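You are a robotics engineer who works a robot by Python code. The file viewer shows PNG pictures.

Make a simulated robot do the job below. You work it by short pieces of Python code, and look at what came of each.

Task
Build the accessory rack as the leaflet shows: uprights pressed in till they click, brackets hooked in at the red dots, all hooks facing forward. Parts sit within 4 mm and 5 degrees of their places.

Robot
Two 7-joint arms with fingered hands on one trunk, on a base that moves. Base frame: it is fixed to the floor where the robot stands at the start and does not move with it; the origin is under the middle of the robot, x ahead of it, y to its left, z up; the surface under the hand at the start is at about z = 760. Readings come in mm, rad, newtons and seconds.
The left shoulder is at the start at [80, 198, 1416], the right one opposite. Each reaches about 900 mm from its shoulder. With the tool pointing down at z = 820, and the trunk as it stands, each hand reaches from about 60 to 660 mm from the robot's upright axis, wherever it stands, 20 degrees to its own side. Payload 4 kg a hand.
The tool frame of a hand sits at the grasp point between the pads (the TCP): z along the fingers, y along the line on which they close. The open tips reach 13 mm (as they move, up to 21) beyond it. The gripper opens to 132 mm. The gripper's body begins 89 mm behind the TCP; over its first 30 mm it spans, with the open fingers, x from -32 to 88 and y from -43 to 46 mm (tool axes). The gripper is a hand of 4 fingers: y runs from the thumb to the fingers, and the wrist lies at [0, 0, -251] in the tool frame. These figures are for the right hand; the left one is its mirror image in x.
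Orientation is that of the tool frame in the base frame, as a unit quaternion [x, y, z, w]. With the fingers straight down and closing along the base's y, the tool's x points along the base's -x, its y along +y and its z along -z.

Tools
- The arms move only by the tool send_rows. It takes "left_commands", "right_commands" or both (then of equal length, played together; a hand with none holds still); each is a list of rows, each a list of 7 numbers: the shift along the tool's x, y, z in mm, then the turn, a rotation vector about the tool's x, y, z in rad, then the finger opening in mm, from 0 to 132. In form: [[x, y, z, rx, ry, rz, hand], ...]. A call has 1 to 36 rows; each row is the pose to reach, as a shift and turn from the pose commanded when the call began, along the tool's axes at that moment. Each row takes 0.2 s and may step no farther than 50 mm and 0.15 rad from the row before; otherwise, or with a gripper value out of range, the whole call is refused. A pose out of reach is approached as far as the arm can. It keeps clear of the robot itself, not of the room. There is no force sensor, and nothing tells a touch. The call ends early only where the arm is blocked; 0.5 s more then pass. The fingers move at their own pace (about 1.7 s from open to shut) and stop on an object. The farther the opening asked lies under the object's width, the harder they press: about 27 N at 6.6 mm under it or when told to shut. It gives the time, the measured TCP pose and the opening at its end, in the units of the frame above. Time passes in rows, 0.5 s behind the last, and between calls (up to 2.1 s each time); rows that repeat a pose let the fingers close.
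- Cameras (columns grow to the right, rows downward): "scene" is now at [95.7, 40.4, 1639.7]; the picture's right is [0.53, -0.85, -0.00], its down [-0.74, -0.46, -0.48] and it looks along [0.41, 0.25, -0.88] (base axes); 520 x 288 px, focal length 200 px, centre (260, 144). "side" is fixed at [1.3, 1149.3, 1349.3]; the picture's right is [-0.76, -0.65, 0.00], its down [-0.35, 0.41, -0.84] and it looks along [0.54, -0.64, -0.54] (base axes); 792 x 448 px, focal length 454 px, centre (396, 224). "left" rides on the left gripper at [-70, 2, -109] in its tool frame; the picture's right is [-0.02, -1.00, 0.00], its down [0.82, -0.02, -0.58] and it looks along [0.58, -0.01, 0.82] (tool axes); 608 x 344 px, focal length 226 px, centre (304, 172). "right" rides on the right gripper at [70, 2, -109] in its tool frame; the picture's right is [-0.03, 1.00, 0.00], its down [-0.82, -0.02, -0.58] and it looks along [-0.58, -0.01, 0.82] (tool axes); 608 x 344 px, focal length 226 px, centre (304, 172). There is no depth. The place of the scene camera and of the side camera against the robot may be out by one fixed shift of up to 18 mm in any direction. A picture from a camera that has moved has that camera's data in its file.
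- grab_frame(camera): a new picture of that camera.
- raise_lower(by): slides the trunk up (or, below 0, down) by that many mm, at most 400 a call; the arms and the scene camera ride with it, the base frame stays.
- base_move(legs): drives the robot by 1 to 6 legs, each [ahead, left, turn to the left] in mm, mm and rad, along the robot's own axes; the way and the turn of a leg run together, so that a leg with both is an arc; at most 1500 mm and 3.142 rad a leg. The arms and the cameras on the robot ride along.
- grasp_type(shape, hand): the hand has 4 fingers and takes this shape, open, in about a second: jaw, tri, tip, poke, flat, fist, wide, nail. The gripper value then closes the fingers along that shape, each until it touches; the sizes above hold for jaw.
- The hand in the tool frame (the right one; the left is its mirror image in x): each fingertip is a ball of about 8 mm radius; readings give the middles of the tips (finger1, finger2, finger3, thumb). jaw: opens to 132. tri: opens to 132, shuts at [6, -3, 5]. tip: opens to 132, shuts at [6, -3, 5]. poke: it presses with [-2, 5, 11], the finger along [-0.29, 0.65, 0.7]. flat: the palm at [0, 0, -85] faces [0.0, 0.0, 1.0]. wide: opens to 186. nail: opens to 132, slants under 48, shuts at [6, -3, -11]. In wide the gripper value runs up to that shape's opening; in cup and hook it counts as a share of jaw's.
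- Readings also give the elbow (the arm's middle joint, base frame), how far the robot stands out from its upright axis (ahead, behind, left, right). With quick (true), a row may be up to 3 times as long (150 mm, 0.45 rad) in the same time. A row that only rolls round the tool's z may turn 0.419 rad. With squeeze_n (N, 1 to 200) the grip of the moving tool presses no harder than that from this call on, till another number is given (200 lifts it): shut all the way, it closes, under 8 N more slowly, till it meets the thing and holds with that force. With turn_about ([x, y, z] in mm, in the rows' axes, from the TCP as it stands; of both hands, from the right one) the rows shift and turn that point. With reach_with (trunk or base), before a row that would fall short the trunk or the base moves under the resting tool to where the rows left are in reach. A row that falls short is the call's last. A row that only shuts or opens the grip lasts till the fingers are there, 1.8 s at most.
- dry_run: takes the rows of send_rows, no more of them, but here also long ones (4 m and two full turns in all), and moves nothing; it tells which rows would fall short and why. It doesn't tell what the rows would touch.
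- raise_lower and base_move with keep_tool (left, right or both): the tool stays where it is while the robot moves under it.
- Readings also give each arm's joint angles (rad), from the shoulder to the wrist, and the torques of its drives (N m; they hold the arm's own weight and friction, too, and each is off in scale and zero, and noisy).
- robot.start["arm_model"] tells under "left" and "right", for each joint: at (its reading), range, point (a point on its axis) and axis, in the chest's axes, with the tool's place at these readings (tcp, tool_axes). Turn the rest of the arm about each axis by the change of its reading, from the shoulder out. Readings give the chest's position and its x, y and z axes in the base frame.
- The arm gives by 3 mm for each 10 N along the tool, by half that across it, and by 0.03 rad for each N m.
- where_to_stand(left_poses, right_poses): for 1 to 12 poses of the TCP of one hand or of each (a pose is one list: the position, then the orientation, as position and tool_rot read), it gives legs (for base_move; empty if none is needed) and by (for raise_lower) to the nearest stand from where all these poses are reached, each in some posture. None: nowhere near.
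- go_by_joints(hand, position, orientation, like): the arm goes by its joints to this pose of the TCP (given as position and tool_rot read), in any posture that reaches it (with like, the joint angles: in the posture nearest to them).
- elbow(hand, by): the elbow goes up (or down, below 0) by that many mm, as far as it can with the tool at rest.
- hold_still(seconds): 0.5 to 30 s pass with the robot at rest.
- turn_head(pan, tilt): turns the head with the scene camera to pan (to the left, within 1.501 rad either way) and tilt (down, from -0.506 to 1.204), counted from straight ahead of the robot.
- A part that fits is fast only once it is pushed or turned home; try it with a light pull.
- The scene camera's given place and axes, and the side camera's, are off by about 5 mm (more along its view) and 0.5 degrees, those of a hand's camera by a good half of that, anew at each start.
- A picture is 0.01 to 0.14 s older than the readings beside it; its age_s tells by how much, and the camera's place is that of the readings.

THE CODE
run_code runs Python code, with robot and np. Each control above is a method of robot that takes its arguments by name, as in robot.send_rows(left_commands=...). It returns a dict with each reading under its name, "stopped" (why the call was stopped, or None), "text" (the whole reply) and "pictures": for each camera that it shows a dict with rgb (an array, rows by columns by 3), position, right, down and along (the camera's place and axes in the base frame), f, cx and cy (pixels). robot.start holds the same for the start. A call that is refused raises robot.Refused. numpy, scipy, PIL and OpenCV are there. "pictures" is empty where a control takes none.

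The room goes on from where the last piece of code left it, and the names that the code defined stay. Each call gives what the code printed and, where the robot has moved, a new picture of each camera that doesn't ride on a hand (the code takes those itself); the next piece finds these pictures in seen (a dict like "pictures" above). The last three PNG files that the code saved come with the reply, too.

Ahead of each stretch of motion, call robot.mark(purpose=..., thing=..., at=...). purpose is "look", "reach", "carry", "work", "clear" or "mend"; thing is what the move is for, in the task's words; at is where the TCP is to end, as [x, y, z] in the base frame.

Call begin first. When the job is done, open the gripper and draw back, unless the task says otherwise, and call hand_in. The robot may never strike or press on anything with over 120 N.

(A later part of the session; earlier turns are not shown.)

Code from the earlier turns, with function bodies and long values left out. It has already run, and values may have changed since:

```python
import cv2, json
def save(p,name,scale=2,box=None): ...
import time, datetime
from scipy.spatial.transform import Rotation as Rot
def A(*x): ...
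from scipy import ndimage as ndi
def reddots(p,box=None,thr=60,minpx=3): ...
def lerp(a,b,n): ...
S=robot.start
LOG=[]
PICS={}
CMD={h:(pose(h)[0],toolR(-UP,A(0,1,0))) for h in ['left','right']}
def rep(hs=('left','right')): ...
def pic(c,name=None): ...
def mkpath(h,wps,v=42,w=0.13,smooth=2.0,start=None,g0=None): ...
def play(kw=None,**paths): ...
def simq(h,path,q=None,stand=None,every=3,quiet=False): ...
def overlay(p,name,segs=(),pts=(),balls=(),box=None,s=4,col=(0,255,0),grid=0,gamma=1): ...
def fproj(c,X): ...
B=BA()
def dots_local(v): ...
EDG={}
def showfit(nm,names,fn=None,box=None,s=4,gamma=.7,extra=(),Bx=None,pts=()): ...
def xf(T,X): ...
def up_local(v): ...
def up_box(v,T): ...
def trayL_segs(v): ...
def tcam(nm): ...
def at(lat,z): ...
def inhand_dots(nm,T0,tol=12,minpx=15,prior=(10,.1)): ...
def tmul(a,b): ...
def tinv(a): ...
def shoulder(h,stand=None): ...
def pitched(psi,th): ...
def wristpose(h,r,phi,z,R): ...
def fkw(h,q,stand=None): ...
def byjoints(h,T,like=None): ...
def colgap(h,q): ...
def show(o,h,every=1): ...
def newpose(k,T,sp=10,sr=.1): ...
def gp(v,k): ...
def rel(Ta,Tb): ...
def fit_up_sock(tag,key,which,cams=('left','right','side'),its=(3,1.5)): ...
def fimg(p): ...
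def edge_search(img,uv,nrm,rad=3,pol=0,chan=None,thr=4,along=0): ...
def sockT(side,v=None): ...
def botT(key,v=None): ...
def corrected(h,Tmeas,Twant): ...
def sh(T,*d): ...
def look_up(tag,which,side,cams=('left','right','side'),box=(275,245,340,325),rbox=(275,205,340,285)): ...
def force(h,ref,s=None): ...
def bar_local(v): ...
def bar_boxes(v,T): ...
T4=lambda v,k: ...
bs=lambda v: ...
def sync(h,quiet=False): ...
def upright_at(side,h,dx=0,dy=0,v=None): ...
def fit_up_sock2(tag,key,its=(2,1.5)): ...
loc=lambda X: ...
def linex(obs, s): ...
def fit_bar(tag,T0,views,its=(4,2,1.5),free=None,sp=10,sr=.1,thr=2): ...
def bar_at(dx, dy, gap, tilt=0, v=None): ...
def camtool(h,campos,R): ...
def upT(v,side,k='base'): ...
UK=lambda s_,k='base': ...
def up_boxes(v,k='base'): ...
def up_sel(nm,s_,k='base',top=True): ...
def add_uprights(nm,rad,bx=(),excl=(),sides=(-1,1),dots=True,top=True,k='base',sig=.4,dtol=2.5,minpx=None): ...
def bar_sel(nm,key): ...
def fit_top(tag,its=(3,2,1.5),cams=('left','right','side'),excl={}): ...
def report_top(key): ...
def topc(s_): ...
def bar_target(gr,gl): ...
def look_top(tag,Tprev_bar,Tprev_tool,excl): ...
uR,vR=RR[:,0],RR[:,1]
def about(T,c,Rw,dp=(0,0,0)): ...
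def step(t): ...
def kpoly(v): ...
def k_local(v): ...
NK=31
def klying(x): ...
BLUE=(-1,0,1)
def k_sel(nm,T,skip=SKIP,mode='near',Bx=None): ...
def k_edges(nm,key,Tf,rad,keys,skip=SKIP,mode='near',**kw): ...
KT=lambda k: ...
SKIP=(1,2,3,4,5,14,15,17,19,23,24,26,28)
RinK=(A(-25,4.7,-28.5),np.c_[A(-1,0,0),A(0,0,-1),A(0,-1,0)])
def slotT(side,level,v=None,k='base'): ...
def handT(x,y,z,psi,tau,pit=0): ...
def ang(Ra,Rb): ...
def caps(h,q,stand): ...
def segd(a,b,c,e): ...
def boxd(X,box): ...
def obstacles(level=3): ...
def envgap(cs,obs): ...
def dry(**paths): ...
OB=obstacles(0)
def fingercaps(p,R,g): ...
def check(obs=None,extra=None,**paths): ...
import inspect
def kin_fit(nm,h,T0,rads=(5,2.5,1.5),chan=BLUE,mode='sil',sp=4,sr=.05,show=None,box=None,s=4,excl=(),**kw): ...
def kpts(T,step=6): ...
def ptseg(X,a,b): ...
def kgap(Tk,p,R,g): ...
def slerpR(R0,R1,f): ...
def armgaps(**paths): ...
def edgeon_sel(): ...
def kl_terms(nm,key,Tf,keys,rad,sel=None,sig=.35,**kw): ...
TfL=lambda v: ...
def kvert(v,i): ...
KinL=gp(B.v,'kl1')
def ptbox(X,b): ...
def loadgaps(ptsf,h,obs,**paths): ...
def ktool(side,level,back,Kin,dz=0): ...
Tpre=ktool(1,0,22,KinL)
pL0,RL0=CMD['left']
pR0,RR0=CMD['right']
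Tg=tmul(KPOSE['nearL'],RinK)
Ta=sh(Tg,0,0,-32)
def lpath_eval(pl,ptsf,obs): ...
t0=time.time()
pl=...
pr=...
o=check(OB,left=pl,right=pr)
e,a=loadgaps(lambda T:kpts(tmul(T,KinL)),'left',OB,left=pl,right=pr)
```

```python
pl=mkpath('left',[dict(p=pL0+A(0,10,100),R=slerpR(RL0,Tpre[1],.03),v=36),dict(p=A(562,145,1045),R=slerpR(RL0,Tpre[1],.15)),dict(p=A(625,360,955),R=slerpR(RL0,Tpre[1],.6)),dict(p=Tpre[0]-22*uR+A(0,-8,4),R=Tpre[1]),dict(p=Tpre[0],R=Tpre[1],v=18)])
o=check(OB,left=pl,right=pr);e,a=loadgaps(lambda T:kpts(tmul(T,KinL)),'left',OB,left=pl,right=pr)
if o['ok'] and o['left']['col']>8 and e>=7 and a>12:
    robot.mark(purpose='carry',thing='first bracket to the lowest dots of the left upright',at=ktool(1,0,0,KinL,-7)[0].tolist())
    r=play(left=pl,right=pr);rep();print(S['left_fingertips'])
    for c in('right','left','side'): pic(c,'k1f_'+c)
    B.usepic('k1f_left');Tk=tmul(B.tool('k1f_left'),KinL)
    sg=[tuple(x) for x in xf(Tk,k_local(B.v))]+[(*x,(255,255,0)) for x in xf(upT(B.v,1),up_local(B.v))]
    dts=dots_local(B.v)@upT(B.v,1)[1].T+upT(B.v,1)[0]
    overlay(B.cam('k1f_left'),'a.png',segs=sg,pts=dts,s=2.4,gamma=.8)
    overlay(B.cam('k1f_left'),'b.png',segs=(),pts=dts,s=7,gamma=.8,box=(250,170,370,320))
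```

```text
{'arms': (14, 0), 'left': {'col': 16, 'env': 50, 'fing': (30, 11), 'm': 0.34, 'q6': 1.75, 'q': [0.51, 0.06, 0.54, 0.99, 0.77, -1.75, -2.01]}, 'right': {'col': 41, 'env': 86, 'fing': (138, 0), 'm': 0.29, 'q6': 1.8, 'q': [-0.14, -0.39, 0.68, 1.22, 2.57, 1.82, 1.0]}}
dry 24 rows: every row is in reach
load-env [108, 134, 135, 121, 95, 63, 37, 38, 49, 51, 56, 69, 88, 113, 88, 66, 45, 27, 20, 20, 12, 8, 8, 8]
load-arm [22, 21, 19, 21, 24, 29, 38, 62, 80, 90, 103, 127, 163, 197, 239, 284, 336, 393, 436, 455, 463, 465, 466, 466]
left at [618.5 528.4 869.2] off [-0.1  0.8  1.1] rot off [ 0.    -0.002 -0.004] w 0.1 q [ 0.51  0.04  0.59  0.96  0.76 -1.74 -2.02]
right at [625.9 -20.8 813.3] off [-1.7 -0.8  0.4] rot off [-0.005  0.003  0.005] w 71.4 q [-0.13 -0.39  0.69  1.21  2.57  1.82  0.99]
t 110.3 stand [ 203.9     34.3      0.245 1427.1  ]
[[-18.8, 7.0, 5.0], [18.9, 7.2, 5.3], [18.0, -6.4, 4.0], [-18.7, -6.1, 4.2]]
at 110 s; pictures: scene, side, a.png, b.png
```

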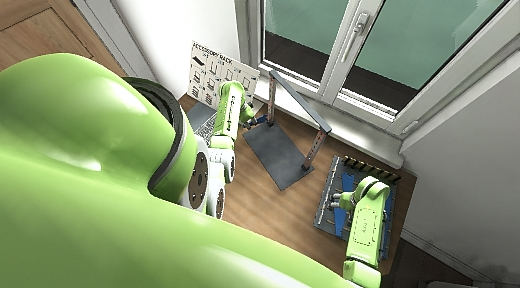

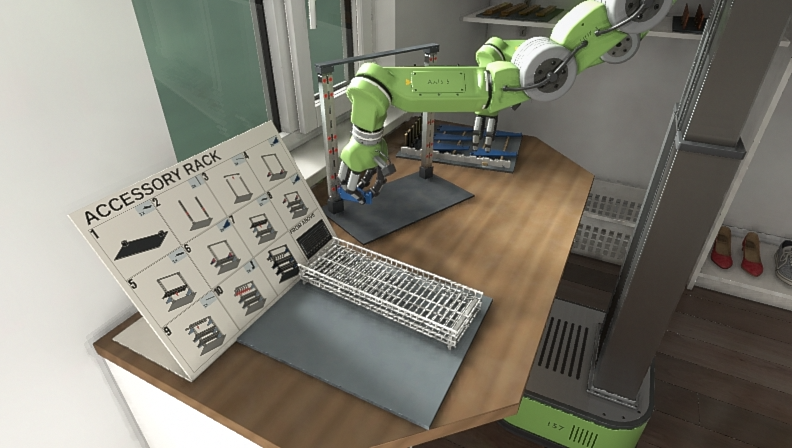

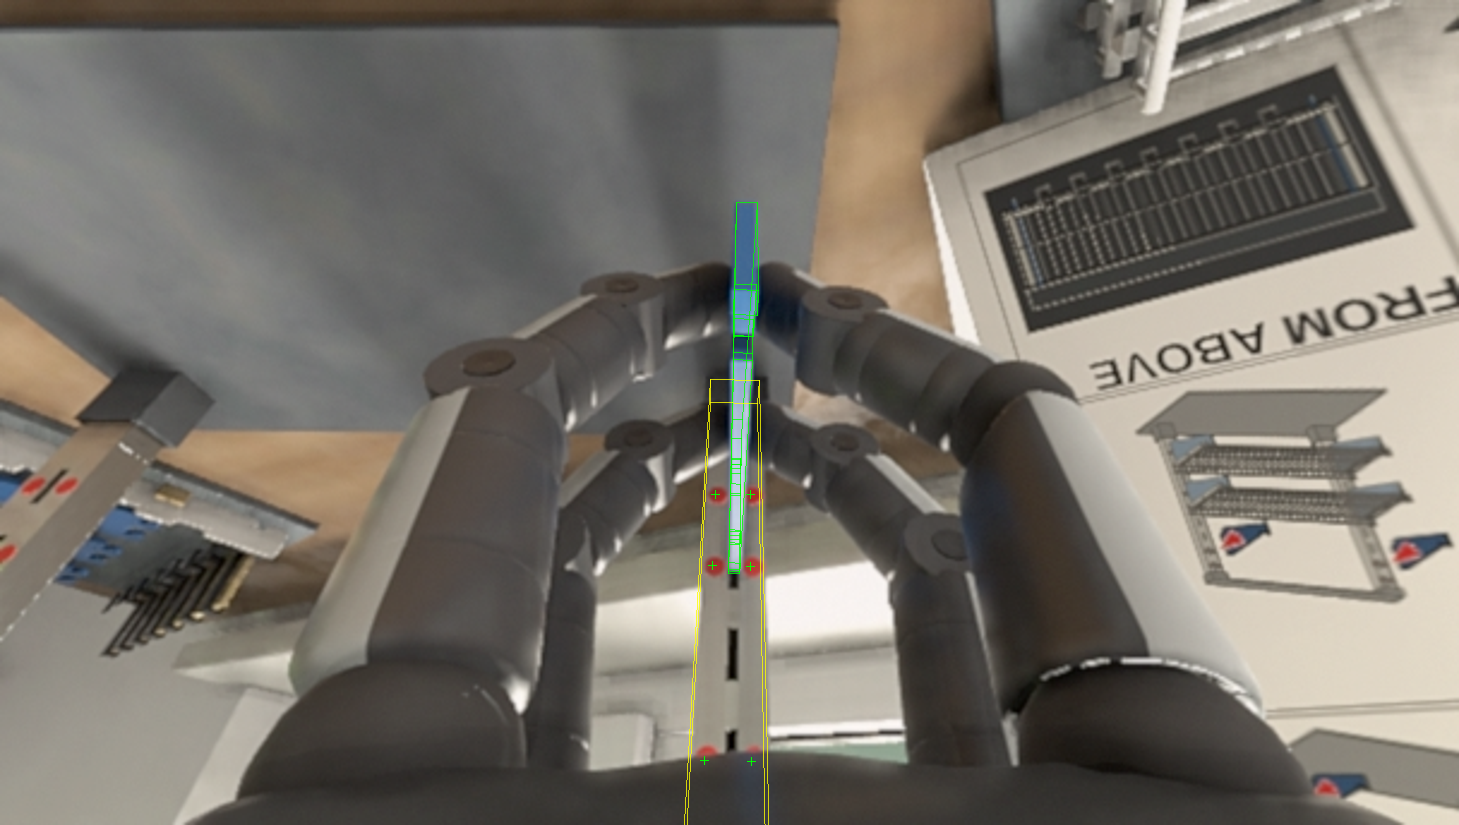

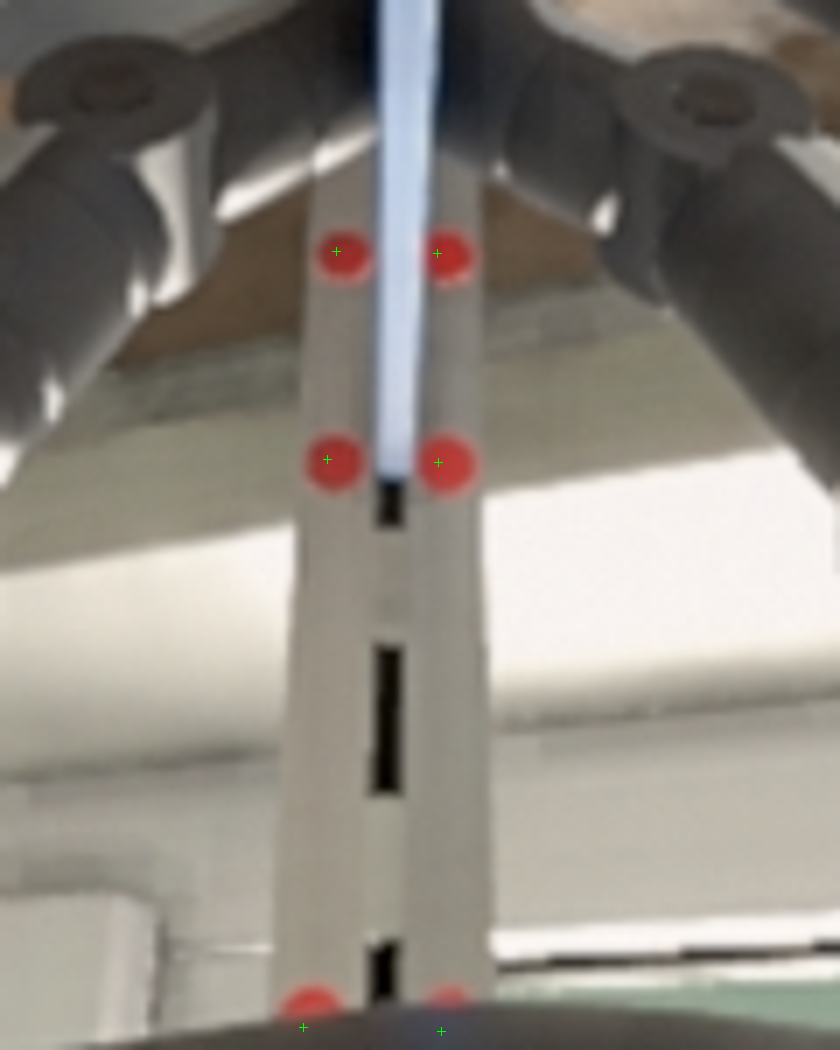

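```python
nm='k1f_left';a=(PICS[nm]['rgb']/255.)**2.2
for v_ in (243,266,272,278):
    row=a[v_,298:314].mean(1);bg=(row[:2].mean()+row[-2:].mean())/2;print(v_,(row*1000).round().astype(int).tolist(),'w',round(float((1-row/bg).sum()),2),'c',round(float(((1-row/bg)*(np.arange(298,314)+.5)).sum()/(1-row/bg).sum()),2))
for v_ in (228,232,235):
    row=a[v_,298:314,2];print(v_,(row*1000).round().astype(int).tolist())
def kfit(nm,key,side,level,excl=(),show=None,first=True):
    B.usepic(nm,1.0,.003);Tf=lambda v:tmul(B.tool(nm,v),gp(v,key))
    free=['d_'+nm,key]
    for rad,dt in((3,4),(1.5,2)):
        c=B.cam(nm);uvk=fproj(c,kpts(Tf(B.v)));ex=[(uvk[:,0].min()-4,uvk[:,1].min()-3,uvk[:,0].max()+4,uvk[:,1].max()+1)]
        add_uprights(nm,rad,sides=(side,),dots=False,excl=list(excl)+[(0,0,608,190)])
        add_uprights(nm,rad,sides=(-side,),dots=False,excl=list(excl))
        D=reddots(PICS[nm],thr=55,minpx=8);idx=[];obs=[]
        for s_ in(-1,1):
            Xf=lambda v,s_=s_:dots_local(v)@upT(v,s_)[1].T+upT(v,s_)[0];uv=fproj(c,Xf(B.v));I=[];O_=[]
            for i,x in enumerate(uv):
                dd=np.linalg.norm(D[:,:2]-x,axis=1);j=np.argmin(dd)
                if dd[j]<dt and 6<x[0]<602 and 6<x[1]<306 and not any(b[0]<x[0]<b[2] and b[1]<x[1]<b[3] for b in excl): I.append(i);O_.append(D[j,:2])
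            if I: B.points(f'dots{s_}@{nm}',nm,UK(s_,'base')+['dot'],lambda v,Xf=Xf,I=I:Xf(v)[I],O_,.25 if s_==side else .6)
        kl_terms(nm,key,Tf,[key],1.4,sel=[0,NK,NK-1,2*NK-1,9,NK+9,2*NK+10,2*NK+9,2*NK+1,2*NK+NK-2])
        B.solve(free=free,verbose=False,only=lambda n:n.endswith('@'+nm) or n.startswith(key+'@'),iters=6)
    print({t[0]:(len(t[2](B.v)),round(float(np.sqrt(np.mean(t[2](B.v)**2))),2)) for t in B.terms if t[0].endswith('@'+nm)})
    B.pr('d_'+nm,key);Tk=Tf(B.v);Ts=slotT(side,level);E=tmul(tinv(Ts),Tk)
    print('bracket in slot frame',E[0].round(2),Rot.from_matrix(E[1]).as_rotvec().round(4),'upper tab end',(E[1]@A(11,0,-10.4)+E[0]+A(0,0,10.4)).round(2),'lower',(E[1]@A(11,0,-42.4)+E[0]+A(0,0,42.4)).round(2))
    if show:
        ks=[k for k in('UP%+d'%side,key) if (nm,k) in EDG]
        showfit(nm,ks,show,box=(250,70,370,320),s=5,pts=dots_local(B.v)@upT(B.v,side)[1].T+upT(B.v,side)[0])
    return Tk
Tk=kfit('k1f_left','kl1',1,0,show='a.png')
save(PICS['k1f_left'],'b.png',6,box=(380,0,608,170))
```

```text
243 [177, 176, 170, 181, 167, 76, 10, 1, 1, 32, 142, 179, 176, 166, 175, 184] w 4.69 c 305.7
266 [213, 213, 211, 216, 198, 70, 5, 0, 1, 56, 199, 210, 189, 181, 187, 189] w 4.34 c 306.23
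272 [217, 213, 215, 238, 221, 59, 1, 0, 5, 69, 200, 213, 191, 186, 189, 190] w 4.11 c 306.36
278 [220, 222, 226, 217, 127, 22, 0, 0, 5, 70, 196, 208, 194, 187, 191, 194] w 4.97 c 305.89
228 [109, 106, 87, 82, 89, 164, 415, 659, 694, 701, 605, 243, 96, 85, 85, 111]
232 [40, 51, 70, 72, 80, 170, 437, 619, 646, 646, 530, 187, 76, 56, 51, 53]
235 [10, 10, 10, 32, 82, 167, 384, 511, 517, 511, 374, 130, 29, 14, 12, 13]
{'UP+1@k1f_left': (69, 0.43), 'UP-1@k1f_left': (39, 0.99), 'dots-1@k1f_left': (4, 0.3), 'dots1@k1f_left': (8, 1.29), 'kl1@k1f_left': (139, 0.61)}
d_k1f_left [-0.8066 -0.7759 -0.1775 -0.001   0.0004 -0.0011] +- [0.3602 0.0964 0.2525 0.001  0.0015 0.0011]
kl1 [ 1.1667  0.4456 -0.7295  0.0208 -0.0012 -0.0061] +- [0.0607 0.0686 0.0632 0.0027 0.0008 0.001 ]
bracket in slot frame [-22.71   0.13   0.89] [ 0.    -0.    -0.001] upper tab end [-11.71   0.12   0.89] lower [-11.7    0.12   0.89]
at 110 s; pictures: a.png, b.png
```

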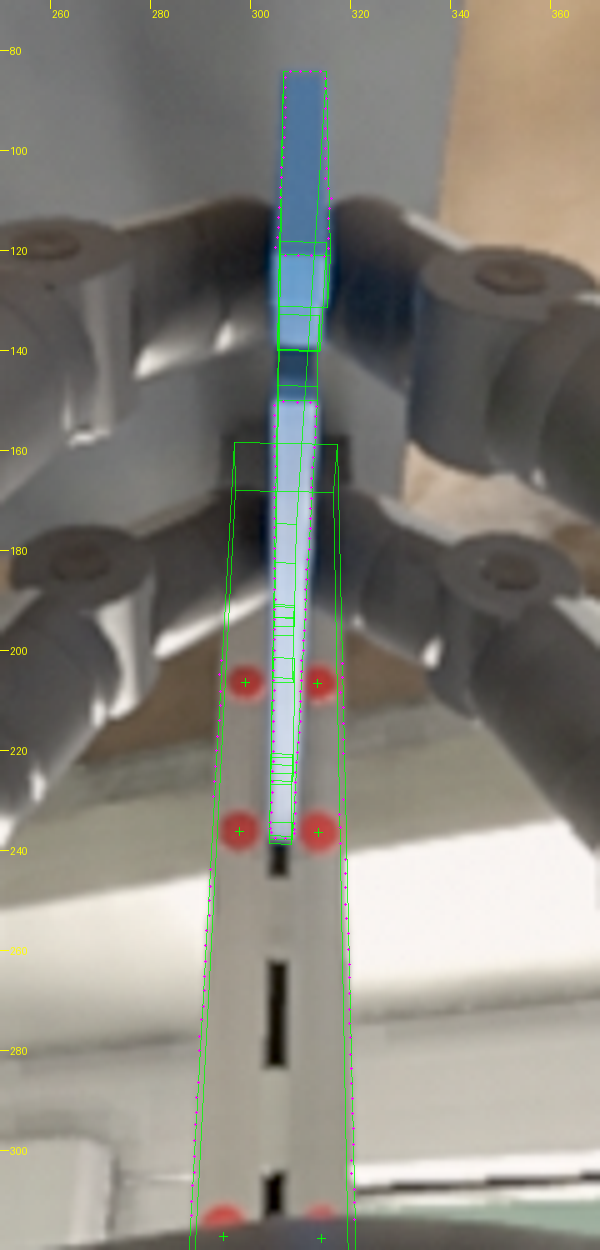

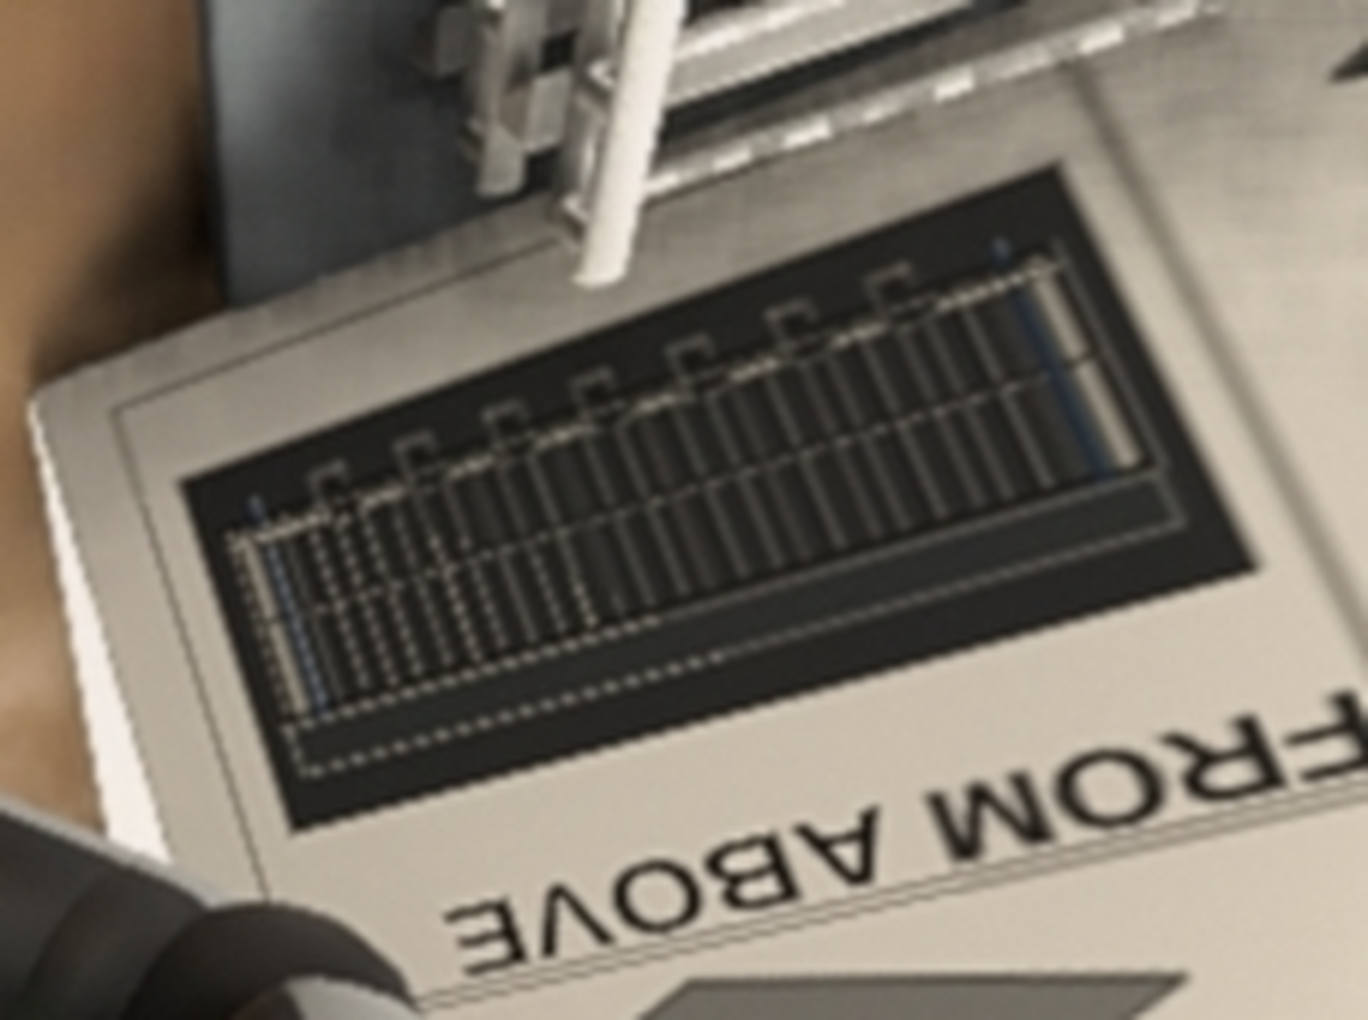

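```python
def kmove(Tk,side,level,back,dy=0,dz=0,rot=True):
    Tw=sh(slotT(side,level),-back,dy,dz)
    if not rot: Tw=(Tw[0]+Tw[1]@A(11,0,-26)-Tk[1]@A(11,0,-26),Tk[1])
    Tt=tmul(Tk,tinv(gp(B.v,KEY)));return corrected('left',Tt,tmul(Tw,tinv(gp(B.v,KEY))))
KEY='kl1';REFS=LOG[-1]
T1=kmove(Tk,1,0,14,rot=False);T2=kmove(Tk,1,0,8.5,rot=False);print(rel(CMD['left'],T2))
pl=[(*lerp(CMD['left'],T1,.6),0)] if False else []
pl=[(CMD['left'][0]*.4+T1[0]*.6,T1[1],0),(*T1,0),((T1[0]+T2[0])/2,T2[1],0),(*T2,0)]
robot.mark(purpose='work',thing='hook the first bracket into the left upright',at=kmove(Tk,1,0,0,0,-7,rot=False)[0].tolist())
r=play(left=pl);rep(('left',));print(force('left',REFS))
pic('left','k1g_left');Tk=kfit('k1g_left','kl1',1,0)
overlay(B.cam('k1g_left'),'a.png',s=10,gamma=.8,box=(270,180,340,280))
```

```text
(array([13.48, -0.02,  4.57]), array([-0., -0.,  0.]))
left at [631.  525.4 867.2] off [-1.5  0.9 -0. ] rot off [-0.002 -0.001 -0.   ] w 0.1 q [ 0.48  0.08  0.57  0.92  0.75 -1.71 -2.01]
t 111.4 stand [ 203.9     34.2      0.245 1427.1  ]
[-0.8 -0.8  0.5]
{'UP+1@k1g_left': (64, 0.55), 'UP-1@k1g_left': (31, 0.6), 'dots-1@k1g_left': (2, 0.26), 'dots1@k1g_left': (4, 1.71), 'kl1@k1g_left': (137, 0.47)}
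d_k1g_left [-0.3282 -0.7476  0.7834 -0.0008 -0.0012 -0.0002] +- [0.521  0.1049 0.3795 0.0015 0.0024 0.0016]
kl1 [ 1.144   0.4293 -0.7285  0.0225 -0.0017 -0.0057] +- [0.0552 0.0576 0.0627 0.0024 0.0008 0.0009]
bracket in slot frame [-8.01  0.09 -0.21] [-0.    -0.001  0.001] upper tab end [ 3.   0.1 -0.2] lower [ 3.02  0.09 -0.2 ]
at 111 s; pictures: scene, side, a.png
```

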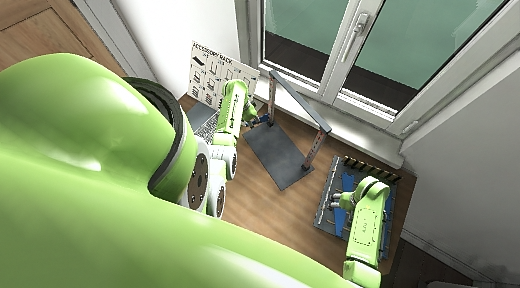

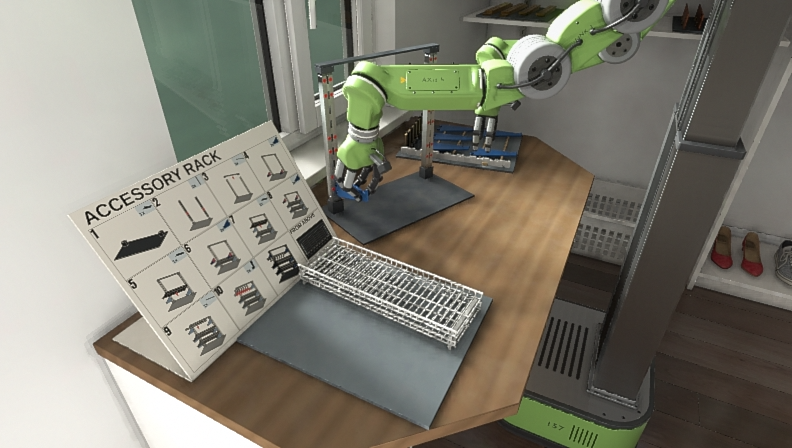

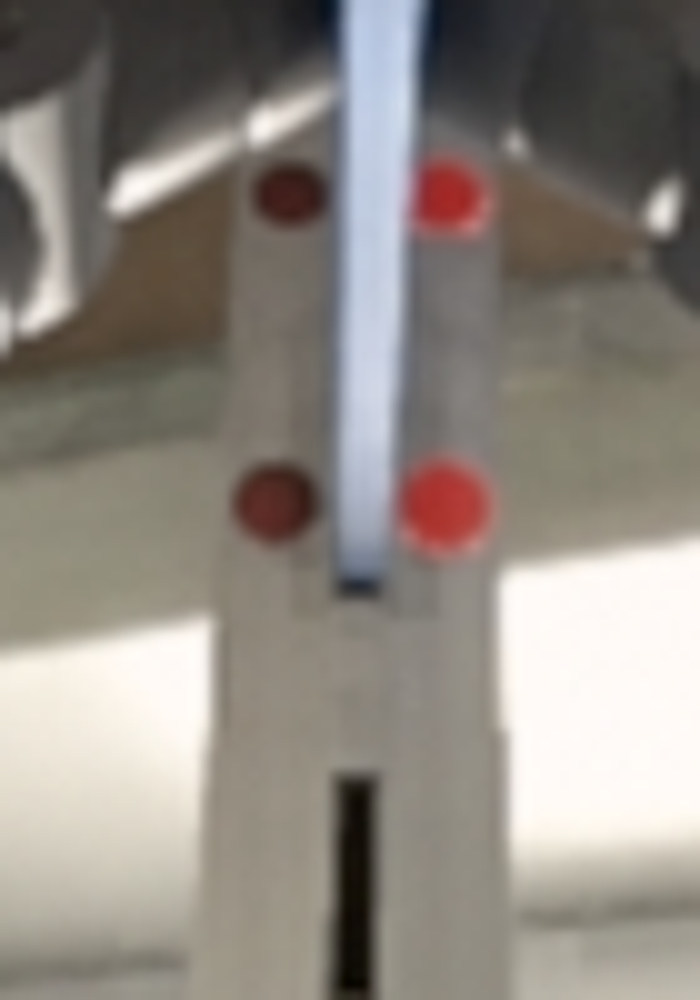

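```python
def reddots2(p,minpx=8):
    a=np.asarray(p['rgb']).astype(float);r_=(a[...,0]-(a[...,1]+a[...,2])/2)/(a.sum(2)/3+12)
    m=(r_>.42)&(abs(a[...,1]-a[...,2])<.16*a[...,0]+4);lab,n=ndi.label(m);out=[]
    for i in range(1,n+1):
        mm=lab==i
        if mm.sum()<minpx or mm.sum()>400: continue
        md=ndi.binary_dilation(mm,iterations=2);w=np.clip((r_-.15)/(np.percentile(r_[mm],80)*.6-.15+1e-3),0,1)*md
        cy,cx=ndi.center_of_mass(w);out.append((cx+.5,cy+.5,mm.sum()))
    return np.array(out).reshape(-1,3)
print(reddots2(PICS['k1g_left']).round(2),reddots2(PICS['k1f_left']).round(2),reddots(PICS['k1f_left'],thr=55,minpx=8).round(2))
src=inspect.getsource(kfit).replace("D=reddots(PICS[nm],thr=55,minpx=8)","D=reddots2(PICS[nm])");exec(src);KFIT_SRC=src
Tk=kfit('k1g_left','kl1',1,0)
T2=kmove(Tk,1,0,-1.0,rot=False);print(rel(CMD['left'],T2))
pl=[((CMD['left'][0]+T2[0])/2,T2[1],0),(*T2,0)]
r=play(left=pl);rep(('left',));print(force('left',REFS))
pic('left','k1h_left');Tk=kfit('k1h_left','kl1',1,0)
overlay(B.cam('k1h_left'),'a.png',s=10,gamma=.8,box=(270,180,340,280))
```

```text
[[  2.   193.34  16.  ]
 [ 12.52 194.75  65.  ]
 [315.37 199.82  53.  ]
 [298.77 199.64  26.  ]
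 [532.15 215.95  40.  ]
 [314.57 230.76  75.  ]
 [297.45 230.53  45.  ]
 [293.89 312.98  70.  ]
 [315.11 311.93  38.  ]
 [576.54 329.65  65.  ]] [[ 14.19 202.62  55.  ]
 [ 27.57 202.53  56.  ]
 [299.04 206.72  50.  ]
 [314.52 206.74  49.  ]
 [513.52 225.32  33.  ]
 [  3.38 230.35  42.  ]
 [585.84 230.76  52.  ]
 [297.97 236.19  59.  ]
 [313.98 236.43  63.  ]
 [294.63 313.7   41.  ]
 [314.31 312.42  13.  ]
 [552.67 329.14  43.  ]] [[ 13.85 202.74  44.  ]
 [ 27.78 202.71  40.  ]
 [299.34 206.84  42.  ]
 [314.34 206.73  42.  ]
 [513.57 225.33  31.  ]
 [  3.23 230.41  35.  ]
 [585.91 230.77  45.  ]
 [297.98 236.2   52.  ]
 [314.02 236.45  58.  ]
 [294.48 313.29  31.  ]
 [552.81 329.05  32.  ]]
{'UP+1@k1g_left': (68, 0.6), 'UP-1@k1g_left': (31, 0.58), 'dots-1@k1g_left': (2, 0.84), 'dots1@k1g_left': (8, 1.71), 'kl1@k1g_left': (137, 0.47)}
d_k1g_left [-0.3969 -0.6572  0.7516  0.0002 -0.0014 -0.0002] +- [0.51   0.0974 0.358  0.0014 0.0024 0.0016]
kl1 [ 1.1438  0.4293 -0.7285  0.0225 -0.0017 -0.0057] +- [0.0552 0.0576 0.0627 0.0024 0.0008 0.0009]
bracket in slot frame [-8.1   0.16 -0.24] [ 0.001 -0.001  0.001] upper tab end [ 2.91  0.18 -0.24] lower [ 2.93  0.2  -0.24]
(array([8.83, 0.12, 2.14]), array([0., 0., 0.]))
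left at [640.5 523.7 866.8] off [-0.8  1.3 -0.7] rot off [-0.002  0.001 -0.   ] w 0.1 q [ 0.47  0.1   0.56  0.9   0.74 -1.7  -2.  ]
t 112.1 stand [ 203.4     34.3      0.245 1427.1  ]
[-4.8 -0.1  1.4]
{'UP+1@k1h_left': (66, 0.42), 'UP-1@k1h_left': (26, 1.11), 'dots1@k1h_left': (8, 1.42), 'kl1@k1h_left': (137, 0.48)}
d_k1h_left [-1.1806 -1.3966  0.2471 -0.0004 -0.0007  0.0011] +- [0.5256 0.0979 0.3696 0.0018 0.0025 0.0017]
kl1 [ 1.1137  0.3692 -0.7269  0.0226 -0.0021 -0.0065] +- [0.0519 0.05   0.0624 0.0022 0.0007 0.0008]
bracket in slot frame [-0.78 -0.14 -0.48] [0.001 0.002 0.004] upper tab end [10.21 -0.1  -0.49] lower [10.16 -0.08 -0.49]
at 112 s; pictures: scene, side, a.png
```

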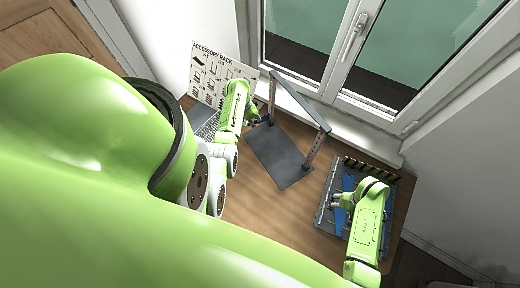

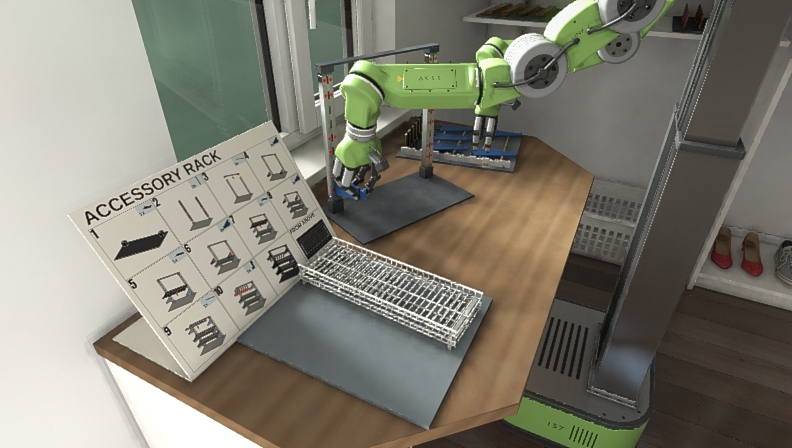

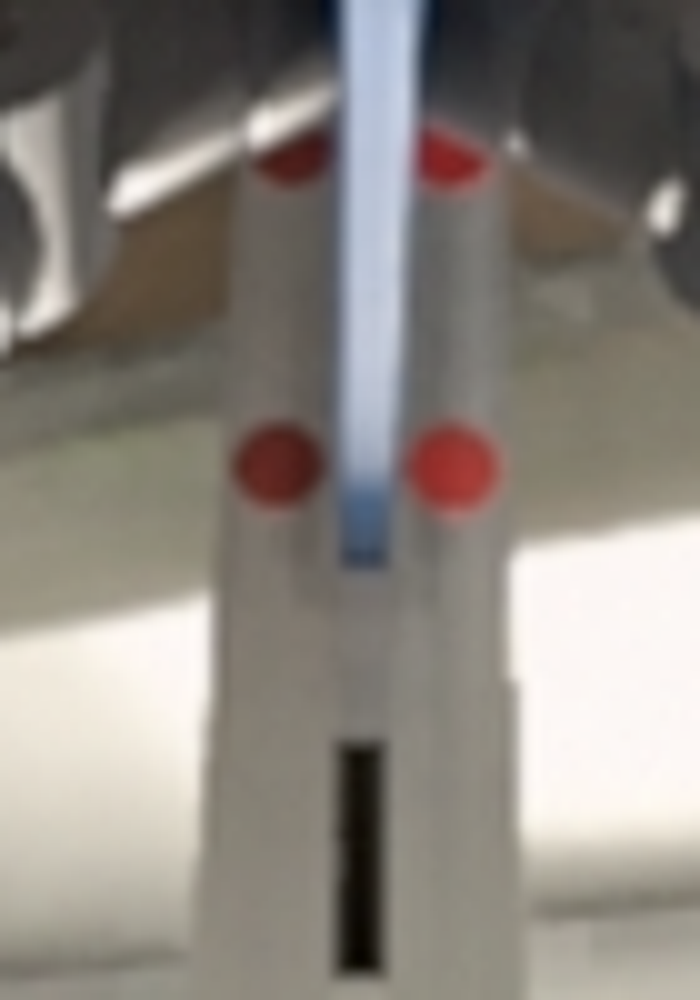

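```python
pC,RC=CMD['left']
pl=[(pC-0.8*uR+A(0,0,-dz),RC,0) for dz in (3,6,8.5)]
r=play(left=pl);rep(('left',));print(force('left',REFS))
pic('left','k1i_left');pic('side','k1i_side');Tk=kfit('k1i_left','kl1',1,0,excl=[(280,180,330,212)])
overlay(B.cam('k1i_left'),'a.png',s=10,gamma=.8,box=(270,180,340,280))
```

```text
left at [639.9 523.  860.5] off [-0.6  0.4  1.5] rot off [ 0.    -0.002 -0.002] w 0.1 q [ 0.47  0.12  0.54  0.89  0.73 -1.67 -2.02]
t 113.0 stand [ 203.4     34.8      0.245 1426.5  ]
[-5.3 -0.7  4.2]
{'UP+1@k1i_left': (57, 0.52), 'UP-1@k1i_left': (19, 1.37), 'dots1@k1i_left': (4, 0.7), 'kl1@k1i_left': (135, 0.62)}
d_k1i_left [-1.0069 -0.1656  0.0136  0.     -0.0009 -0.0001] +- [0.558  0.1228 0.3512 0.0022 0.0027 0.0018]
kl1 [ 1.091   0.3547 -0.7308  0.0234 -0.0021 -0.0066] +- [0.0497 0.0458 0.0622 0.0021 0.0007 0.0007]
bracket in slot frame [-0.67 -0.01 -7.65] [ 0.004 -0.     0.002] upper tab end [10.33  0.05 -7.65] lower [10.33  0.17 -7.65]
at 113 s; pictures: scene, side, a.png
```

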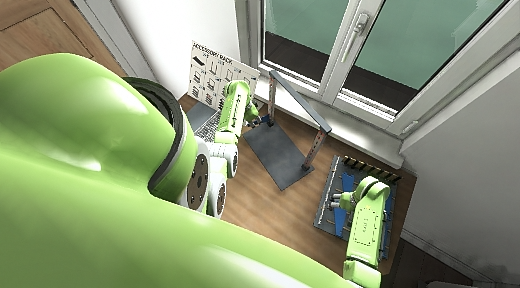

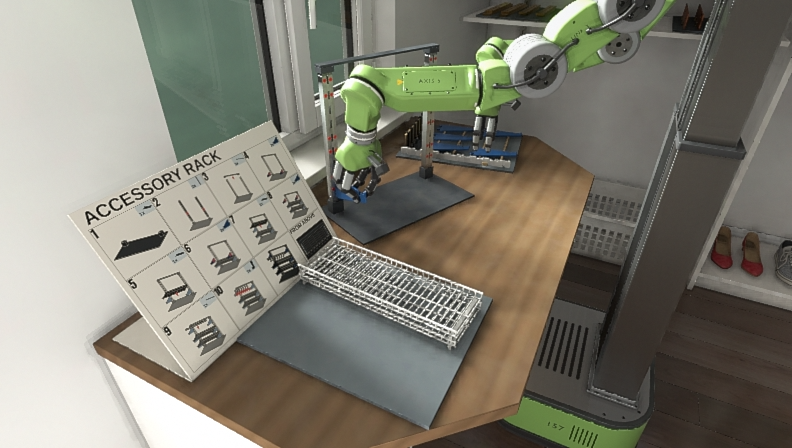

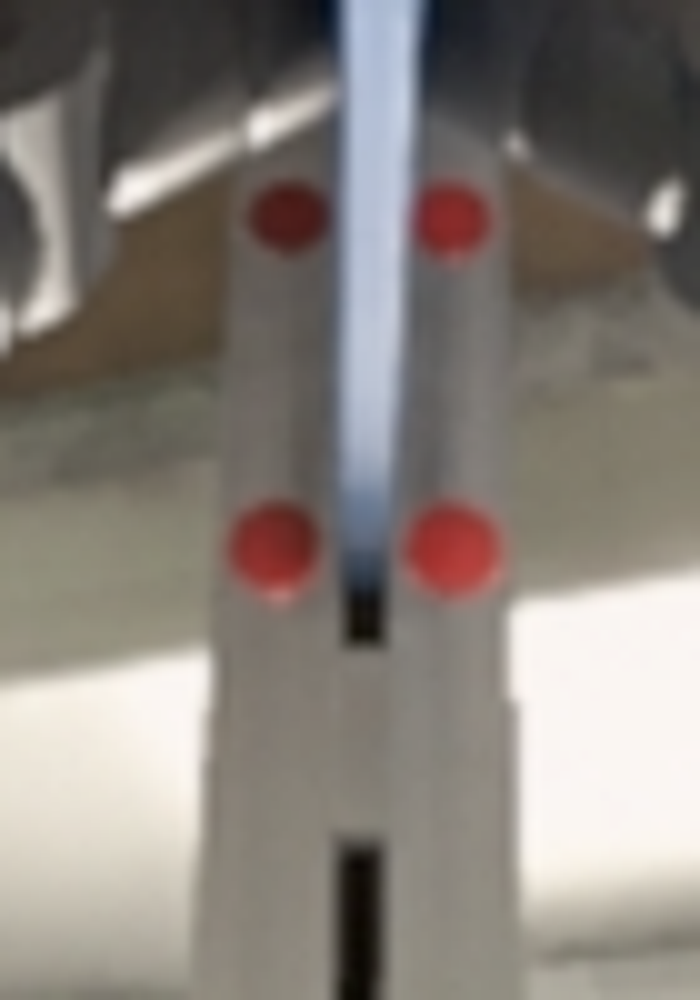

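```python
pC,RC=CMD['left']
pl=[(pC-1.5*uR+A(0,0,-2.5),RC,0),(pC-4.5*uR+A(0,0,-1.5),RC,0)]
r=play(left=pl);rep(('left',));print(force('left',REFS))
pic('left','k1j_left');pic('side','k1j_side');Tk=kfit('k1j_left','kl1',1,0)
overlay(B.cam('k1j_left'),'a.png',s=10,gamma=.8,box=(270,180,340,280))
def sidediff(a,b,boxes):
    out=[]
    for bx in boxes:
        A_=np.asarray(PICS[a]['rgb'],np.float32).mean(2)[bx[1]:bx[3],bx[0]:bx[2]];B_=np.asarray(PICS[b]['rgb'],np.float32).mean(2)[bx[1]:bx[3],bx[0]:bx[2]]
        W=np.eye(2,3,dtype=np.float32);cc,W=cv2.findTransformECC(A_,B_,W,cv2.MOTION_TRANSLATION,(3,50,1e-5),None,3);out.append((round(cc,3),W[:,2].round(2).tolist()))
    return out
print(sidediff('k1e_side','k1j_side',[(310,55,345,100),(350,222,400,248),(440,180,480,210),(100,200,250,330)]))
```

```text
left at [638.  523.7 859.4] off [1.9 0.2 1.9] rot off [-0.001 -0.007 -0.002] w 0.1 q [ 0.47  0.1   0.54  0.9   0.74 -1.67 -2.02]
t 113.7 stand [ 204.2     34.4      0.244 1427.3  ]
[ 2.9 -0.9  2.5]
{'UP+1@k1j_left': (62, 0.41), 'UP-1@k1j_left': (22, 0.83), 'dots1@k1j_left': (8, 1.47), 'kl1@k1j_left': (134, 0.49)}
d_k1j_left [-0.3262 -0.139  -0.0868 -0.0002  0.0002 -0.0007] +- [0.5203 0.1067 0.3535 0.0019 0.0026 0.0017]
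kl1 [ 1.0958  0.3435 -0.7289  0.0241 -0.0022 -0.0066] +- [0.0478 0.0421 0.0619 0.002  0.0007 0.0007]
bracket in slot frame [-1.14  0.01 -7.52] [ 0.004 -0.005  0.002] upper tab end [ 9.91  0.08 -7.47] lower [10.07  0.22 -7.47]
[(0.984, [0.05000000074505806, -0.009999999776482582]), (0.933, [0.3799999952316284, 0.10999999940395355]), (1.0, [-0.0, 0.009999999776482582]), (1.0, [0.0, 0.0])]
at 114 s; pictures: scene, side, a.png
```

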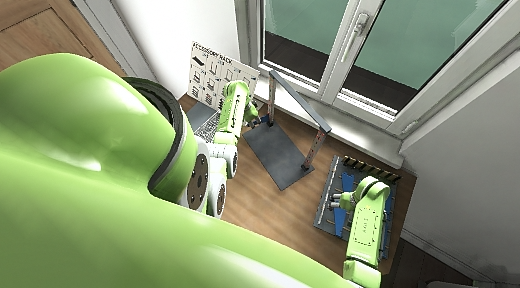

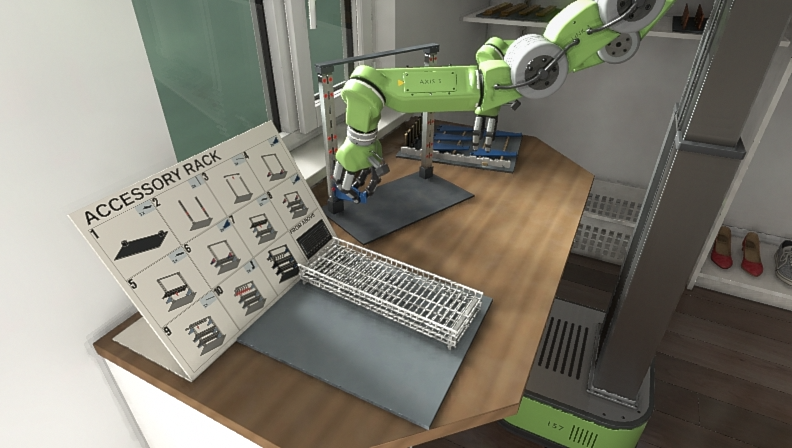

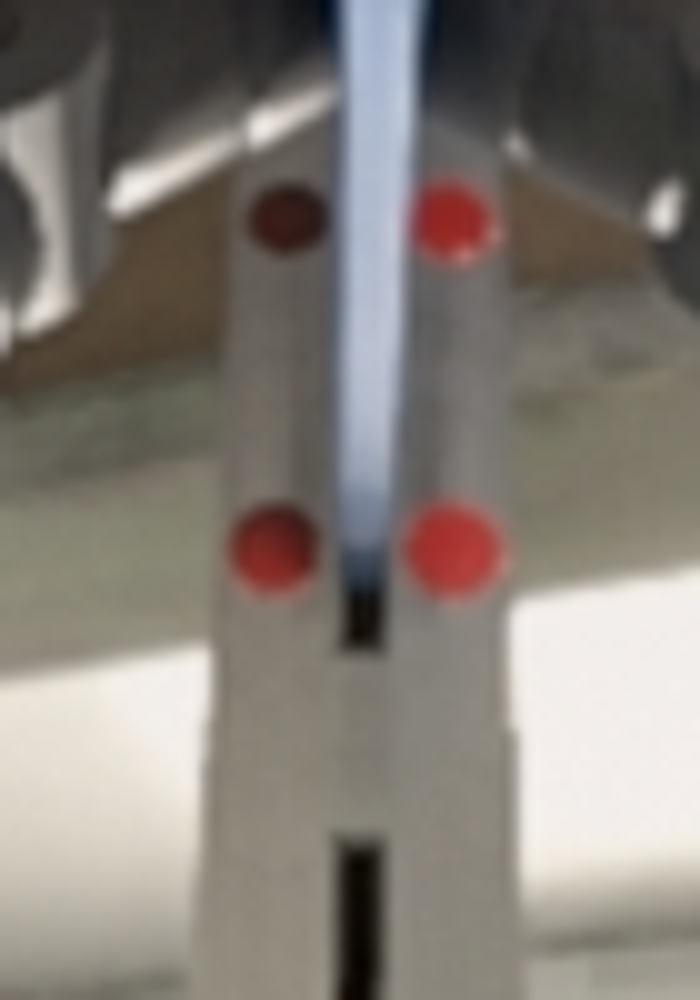

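```python
MOUNTED={(1,0):Tk}
def pick_fit(nm,k,others=(),chan=BLUE,show=None):
    B.usepic(nm,1.0,.003)
    for rad in (4,2,1.5):
        for kk in (k,)+tuple(others): n=k_edges(nm,'K'+kk,KT(kk),rad,['K'+kk,'Kz'],skip=SKIP,mode='sil',chan=chan)
        B.solve(free=['d_'+nm,'K'+k],verbose=False,iters=6)
    print({t[0]:(len(t[2](B.v)),round(float(np.sqrt(np.mean(t[2](B.v)**2))),2)) for t in B.terms if t[0].endswith('@'+nm)});B.pr('d_'+nm,'K'+k)
    if show: showfit(nm,['K'+kk for kk in (k,)+tuple(others)],show,s=2.4)
    return corrected('right',B.tool(nm),tmul(KT(k)(B.v),RinK))
pic('right','k2a_right')
Tg2=pick_fit('k2a_right','nearL',show='a.png');print(rel(Tg,Tg2))
def release_left(up=48):
    T0=CMD['left'];T1=sh(T0,0,0,-up)
    return [(*T0,24)]+mkpath('left',[dict(p=T1[0],R=T1[1],g=26,v=22)],smooth=1.2,g0=24)
def descend_right(Tg): return mkpath('right',[dict(p=Tg[0],R=Tg[1],g=66,v=14)],smooth=1.2)+[(*Tg,66),(*Tg,0)]
if np.linalg.norm(rel(Tg,Tg2)[0])<3:
    pl=release_left();robot.mark(purpose='clear',thing='first bracket, hooked in',at=pl[-1][0].tolist())
    r=play(left=pl)
    Tg=Tg2;robot.mark(purpose='reach',thing='second bracket',at=Tg[0].tolist())
    r=play(right=descend_right(Tg),kw=dict(squeeze_n=14));rep();print(S['right_fingertips'])
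    pic('right','k2b_right');pic('left','k2b_left');KinR=kin_fit('k2b_right','right',tinv(RinK),show='b.png',s=2);print(KinR)
    B.usepic('k2b_left');overlay(B.cam('k2b_left'),'c.png',segs=[tuple(x) for x in xf(sh(slotT(1,0),0,0,-7.7),k_local(B.v))],s=5,gamma=.8,box=(230,70,390,280))
```

```text
{'KnearL@k2a_right': (214, 0.28)}
d_k2a_right [-0.1737  0.7947 -0.9974  0.0003 -0.0006 -0.001 ] +- [0.2063 0.1506 0.2383 0.0028 0.0028 0.0014]
KnearL [661.3988 -37.0913 777.7      0.3833] +- [0.0414 0.0432 3.     0.0009]
(array([-1.04,  1.39, -0.53]), array([-0.001, -0.004,  0.003]))
left at [624.4 526.8 903.9] off [ 0.4 -0.1  0.1] rot off [-0.002 -0.003 -0.002] w 25.8 q [ 0.5   0.01  0.68  0.98  0.82 -1.85 -1.94]
right at [628.5 -17.1 783. ] off [0.5 1.2 1.5] rot off [ 0.001  0.002 -0.004] w 54.2 q [-0.13 -0.33  0.61  1.14  2.63  1.7   1.06]
t 118.4 stand [ 204.1     34.5      0.245 1427.1  ]
[[17.1, 32.8, 4.8], [-18.0, 36.5, 5.5], [-17.3, -35.7, 4.2], [18.4, -35.6, 5.3]]
k2b_right n 211 rms 0.26 d [2.051 0.42  0.957 0.007 0.002 0.021] sd [0.214 0.073 0.227 0.005 0.007 0.002]
(array([-22.949, -28.08 ,   5.657]), array([[-1.   , -0.002,  0.021],
       [-0.021,  0.007, -1.   ],
       [ 0.002, -1.   , -0.007]]))
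at 119 s; pictures: scene, side, a.png, b.png, c.png
```

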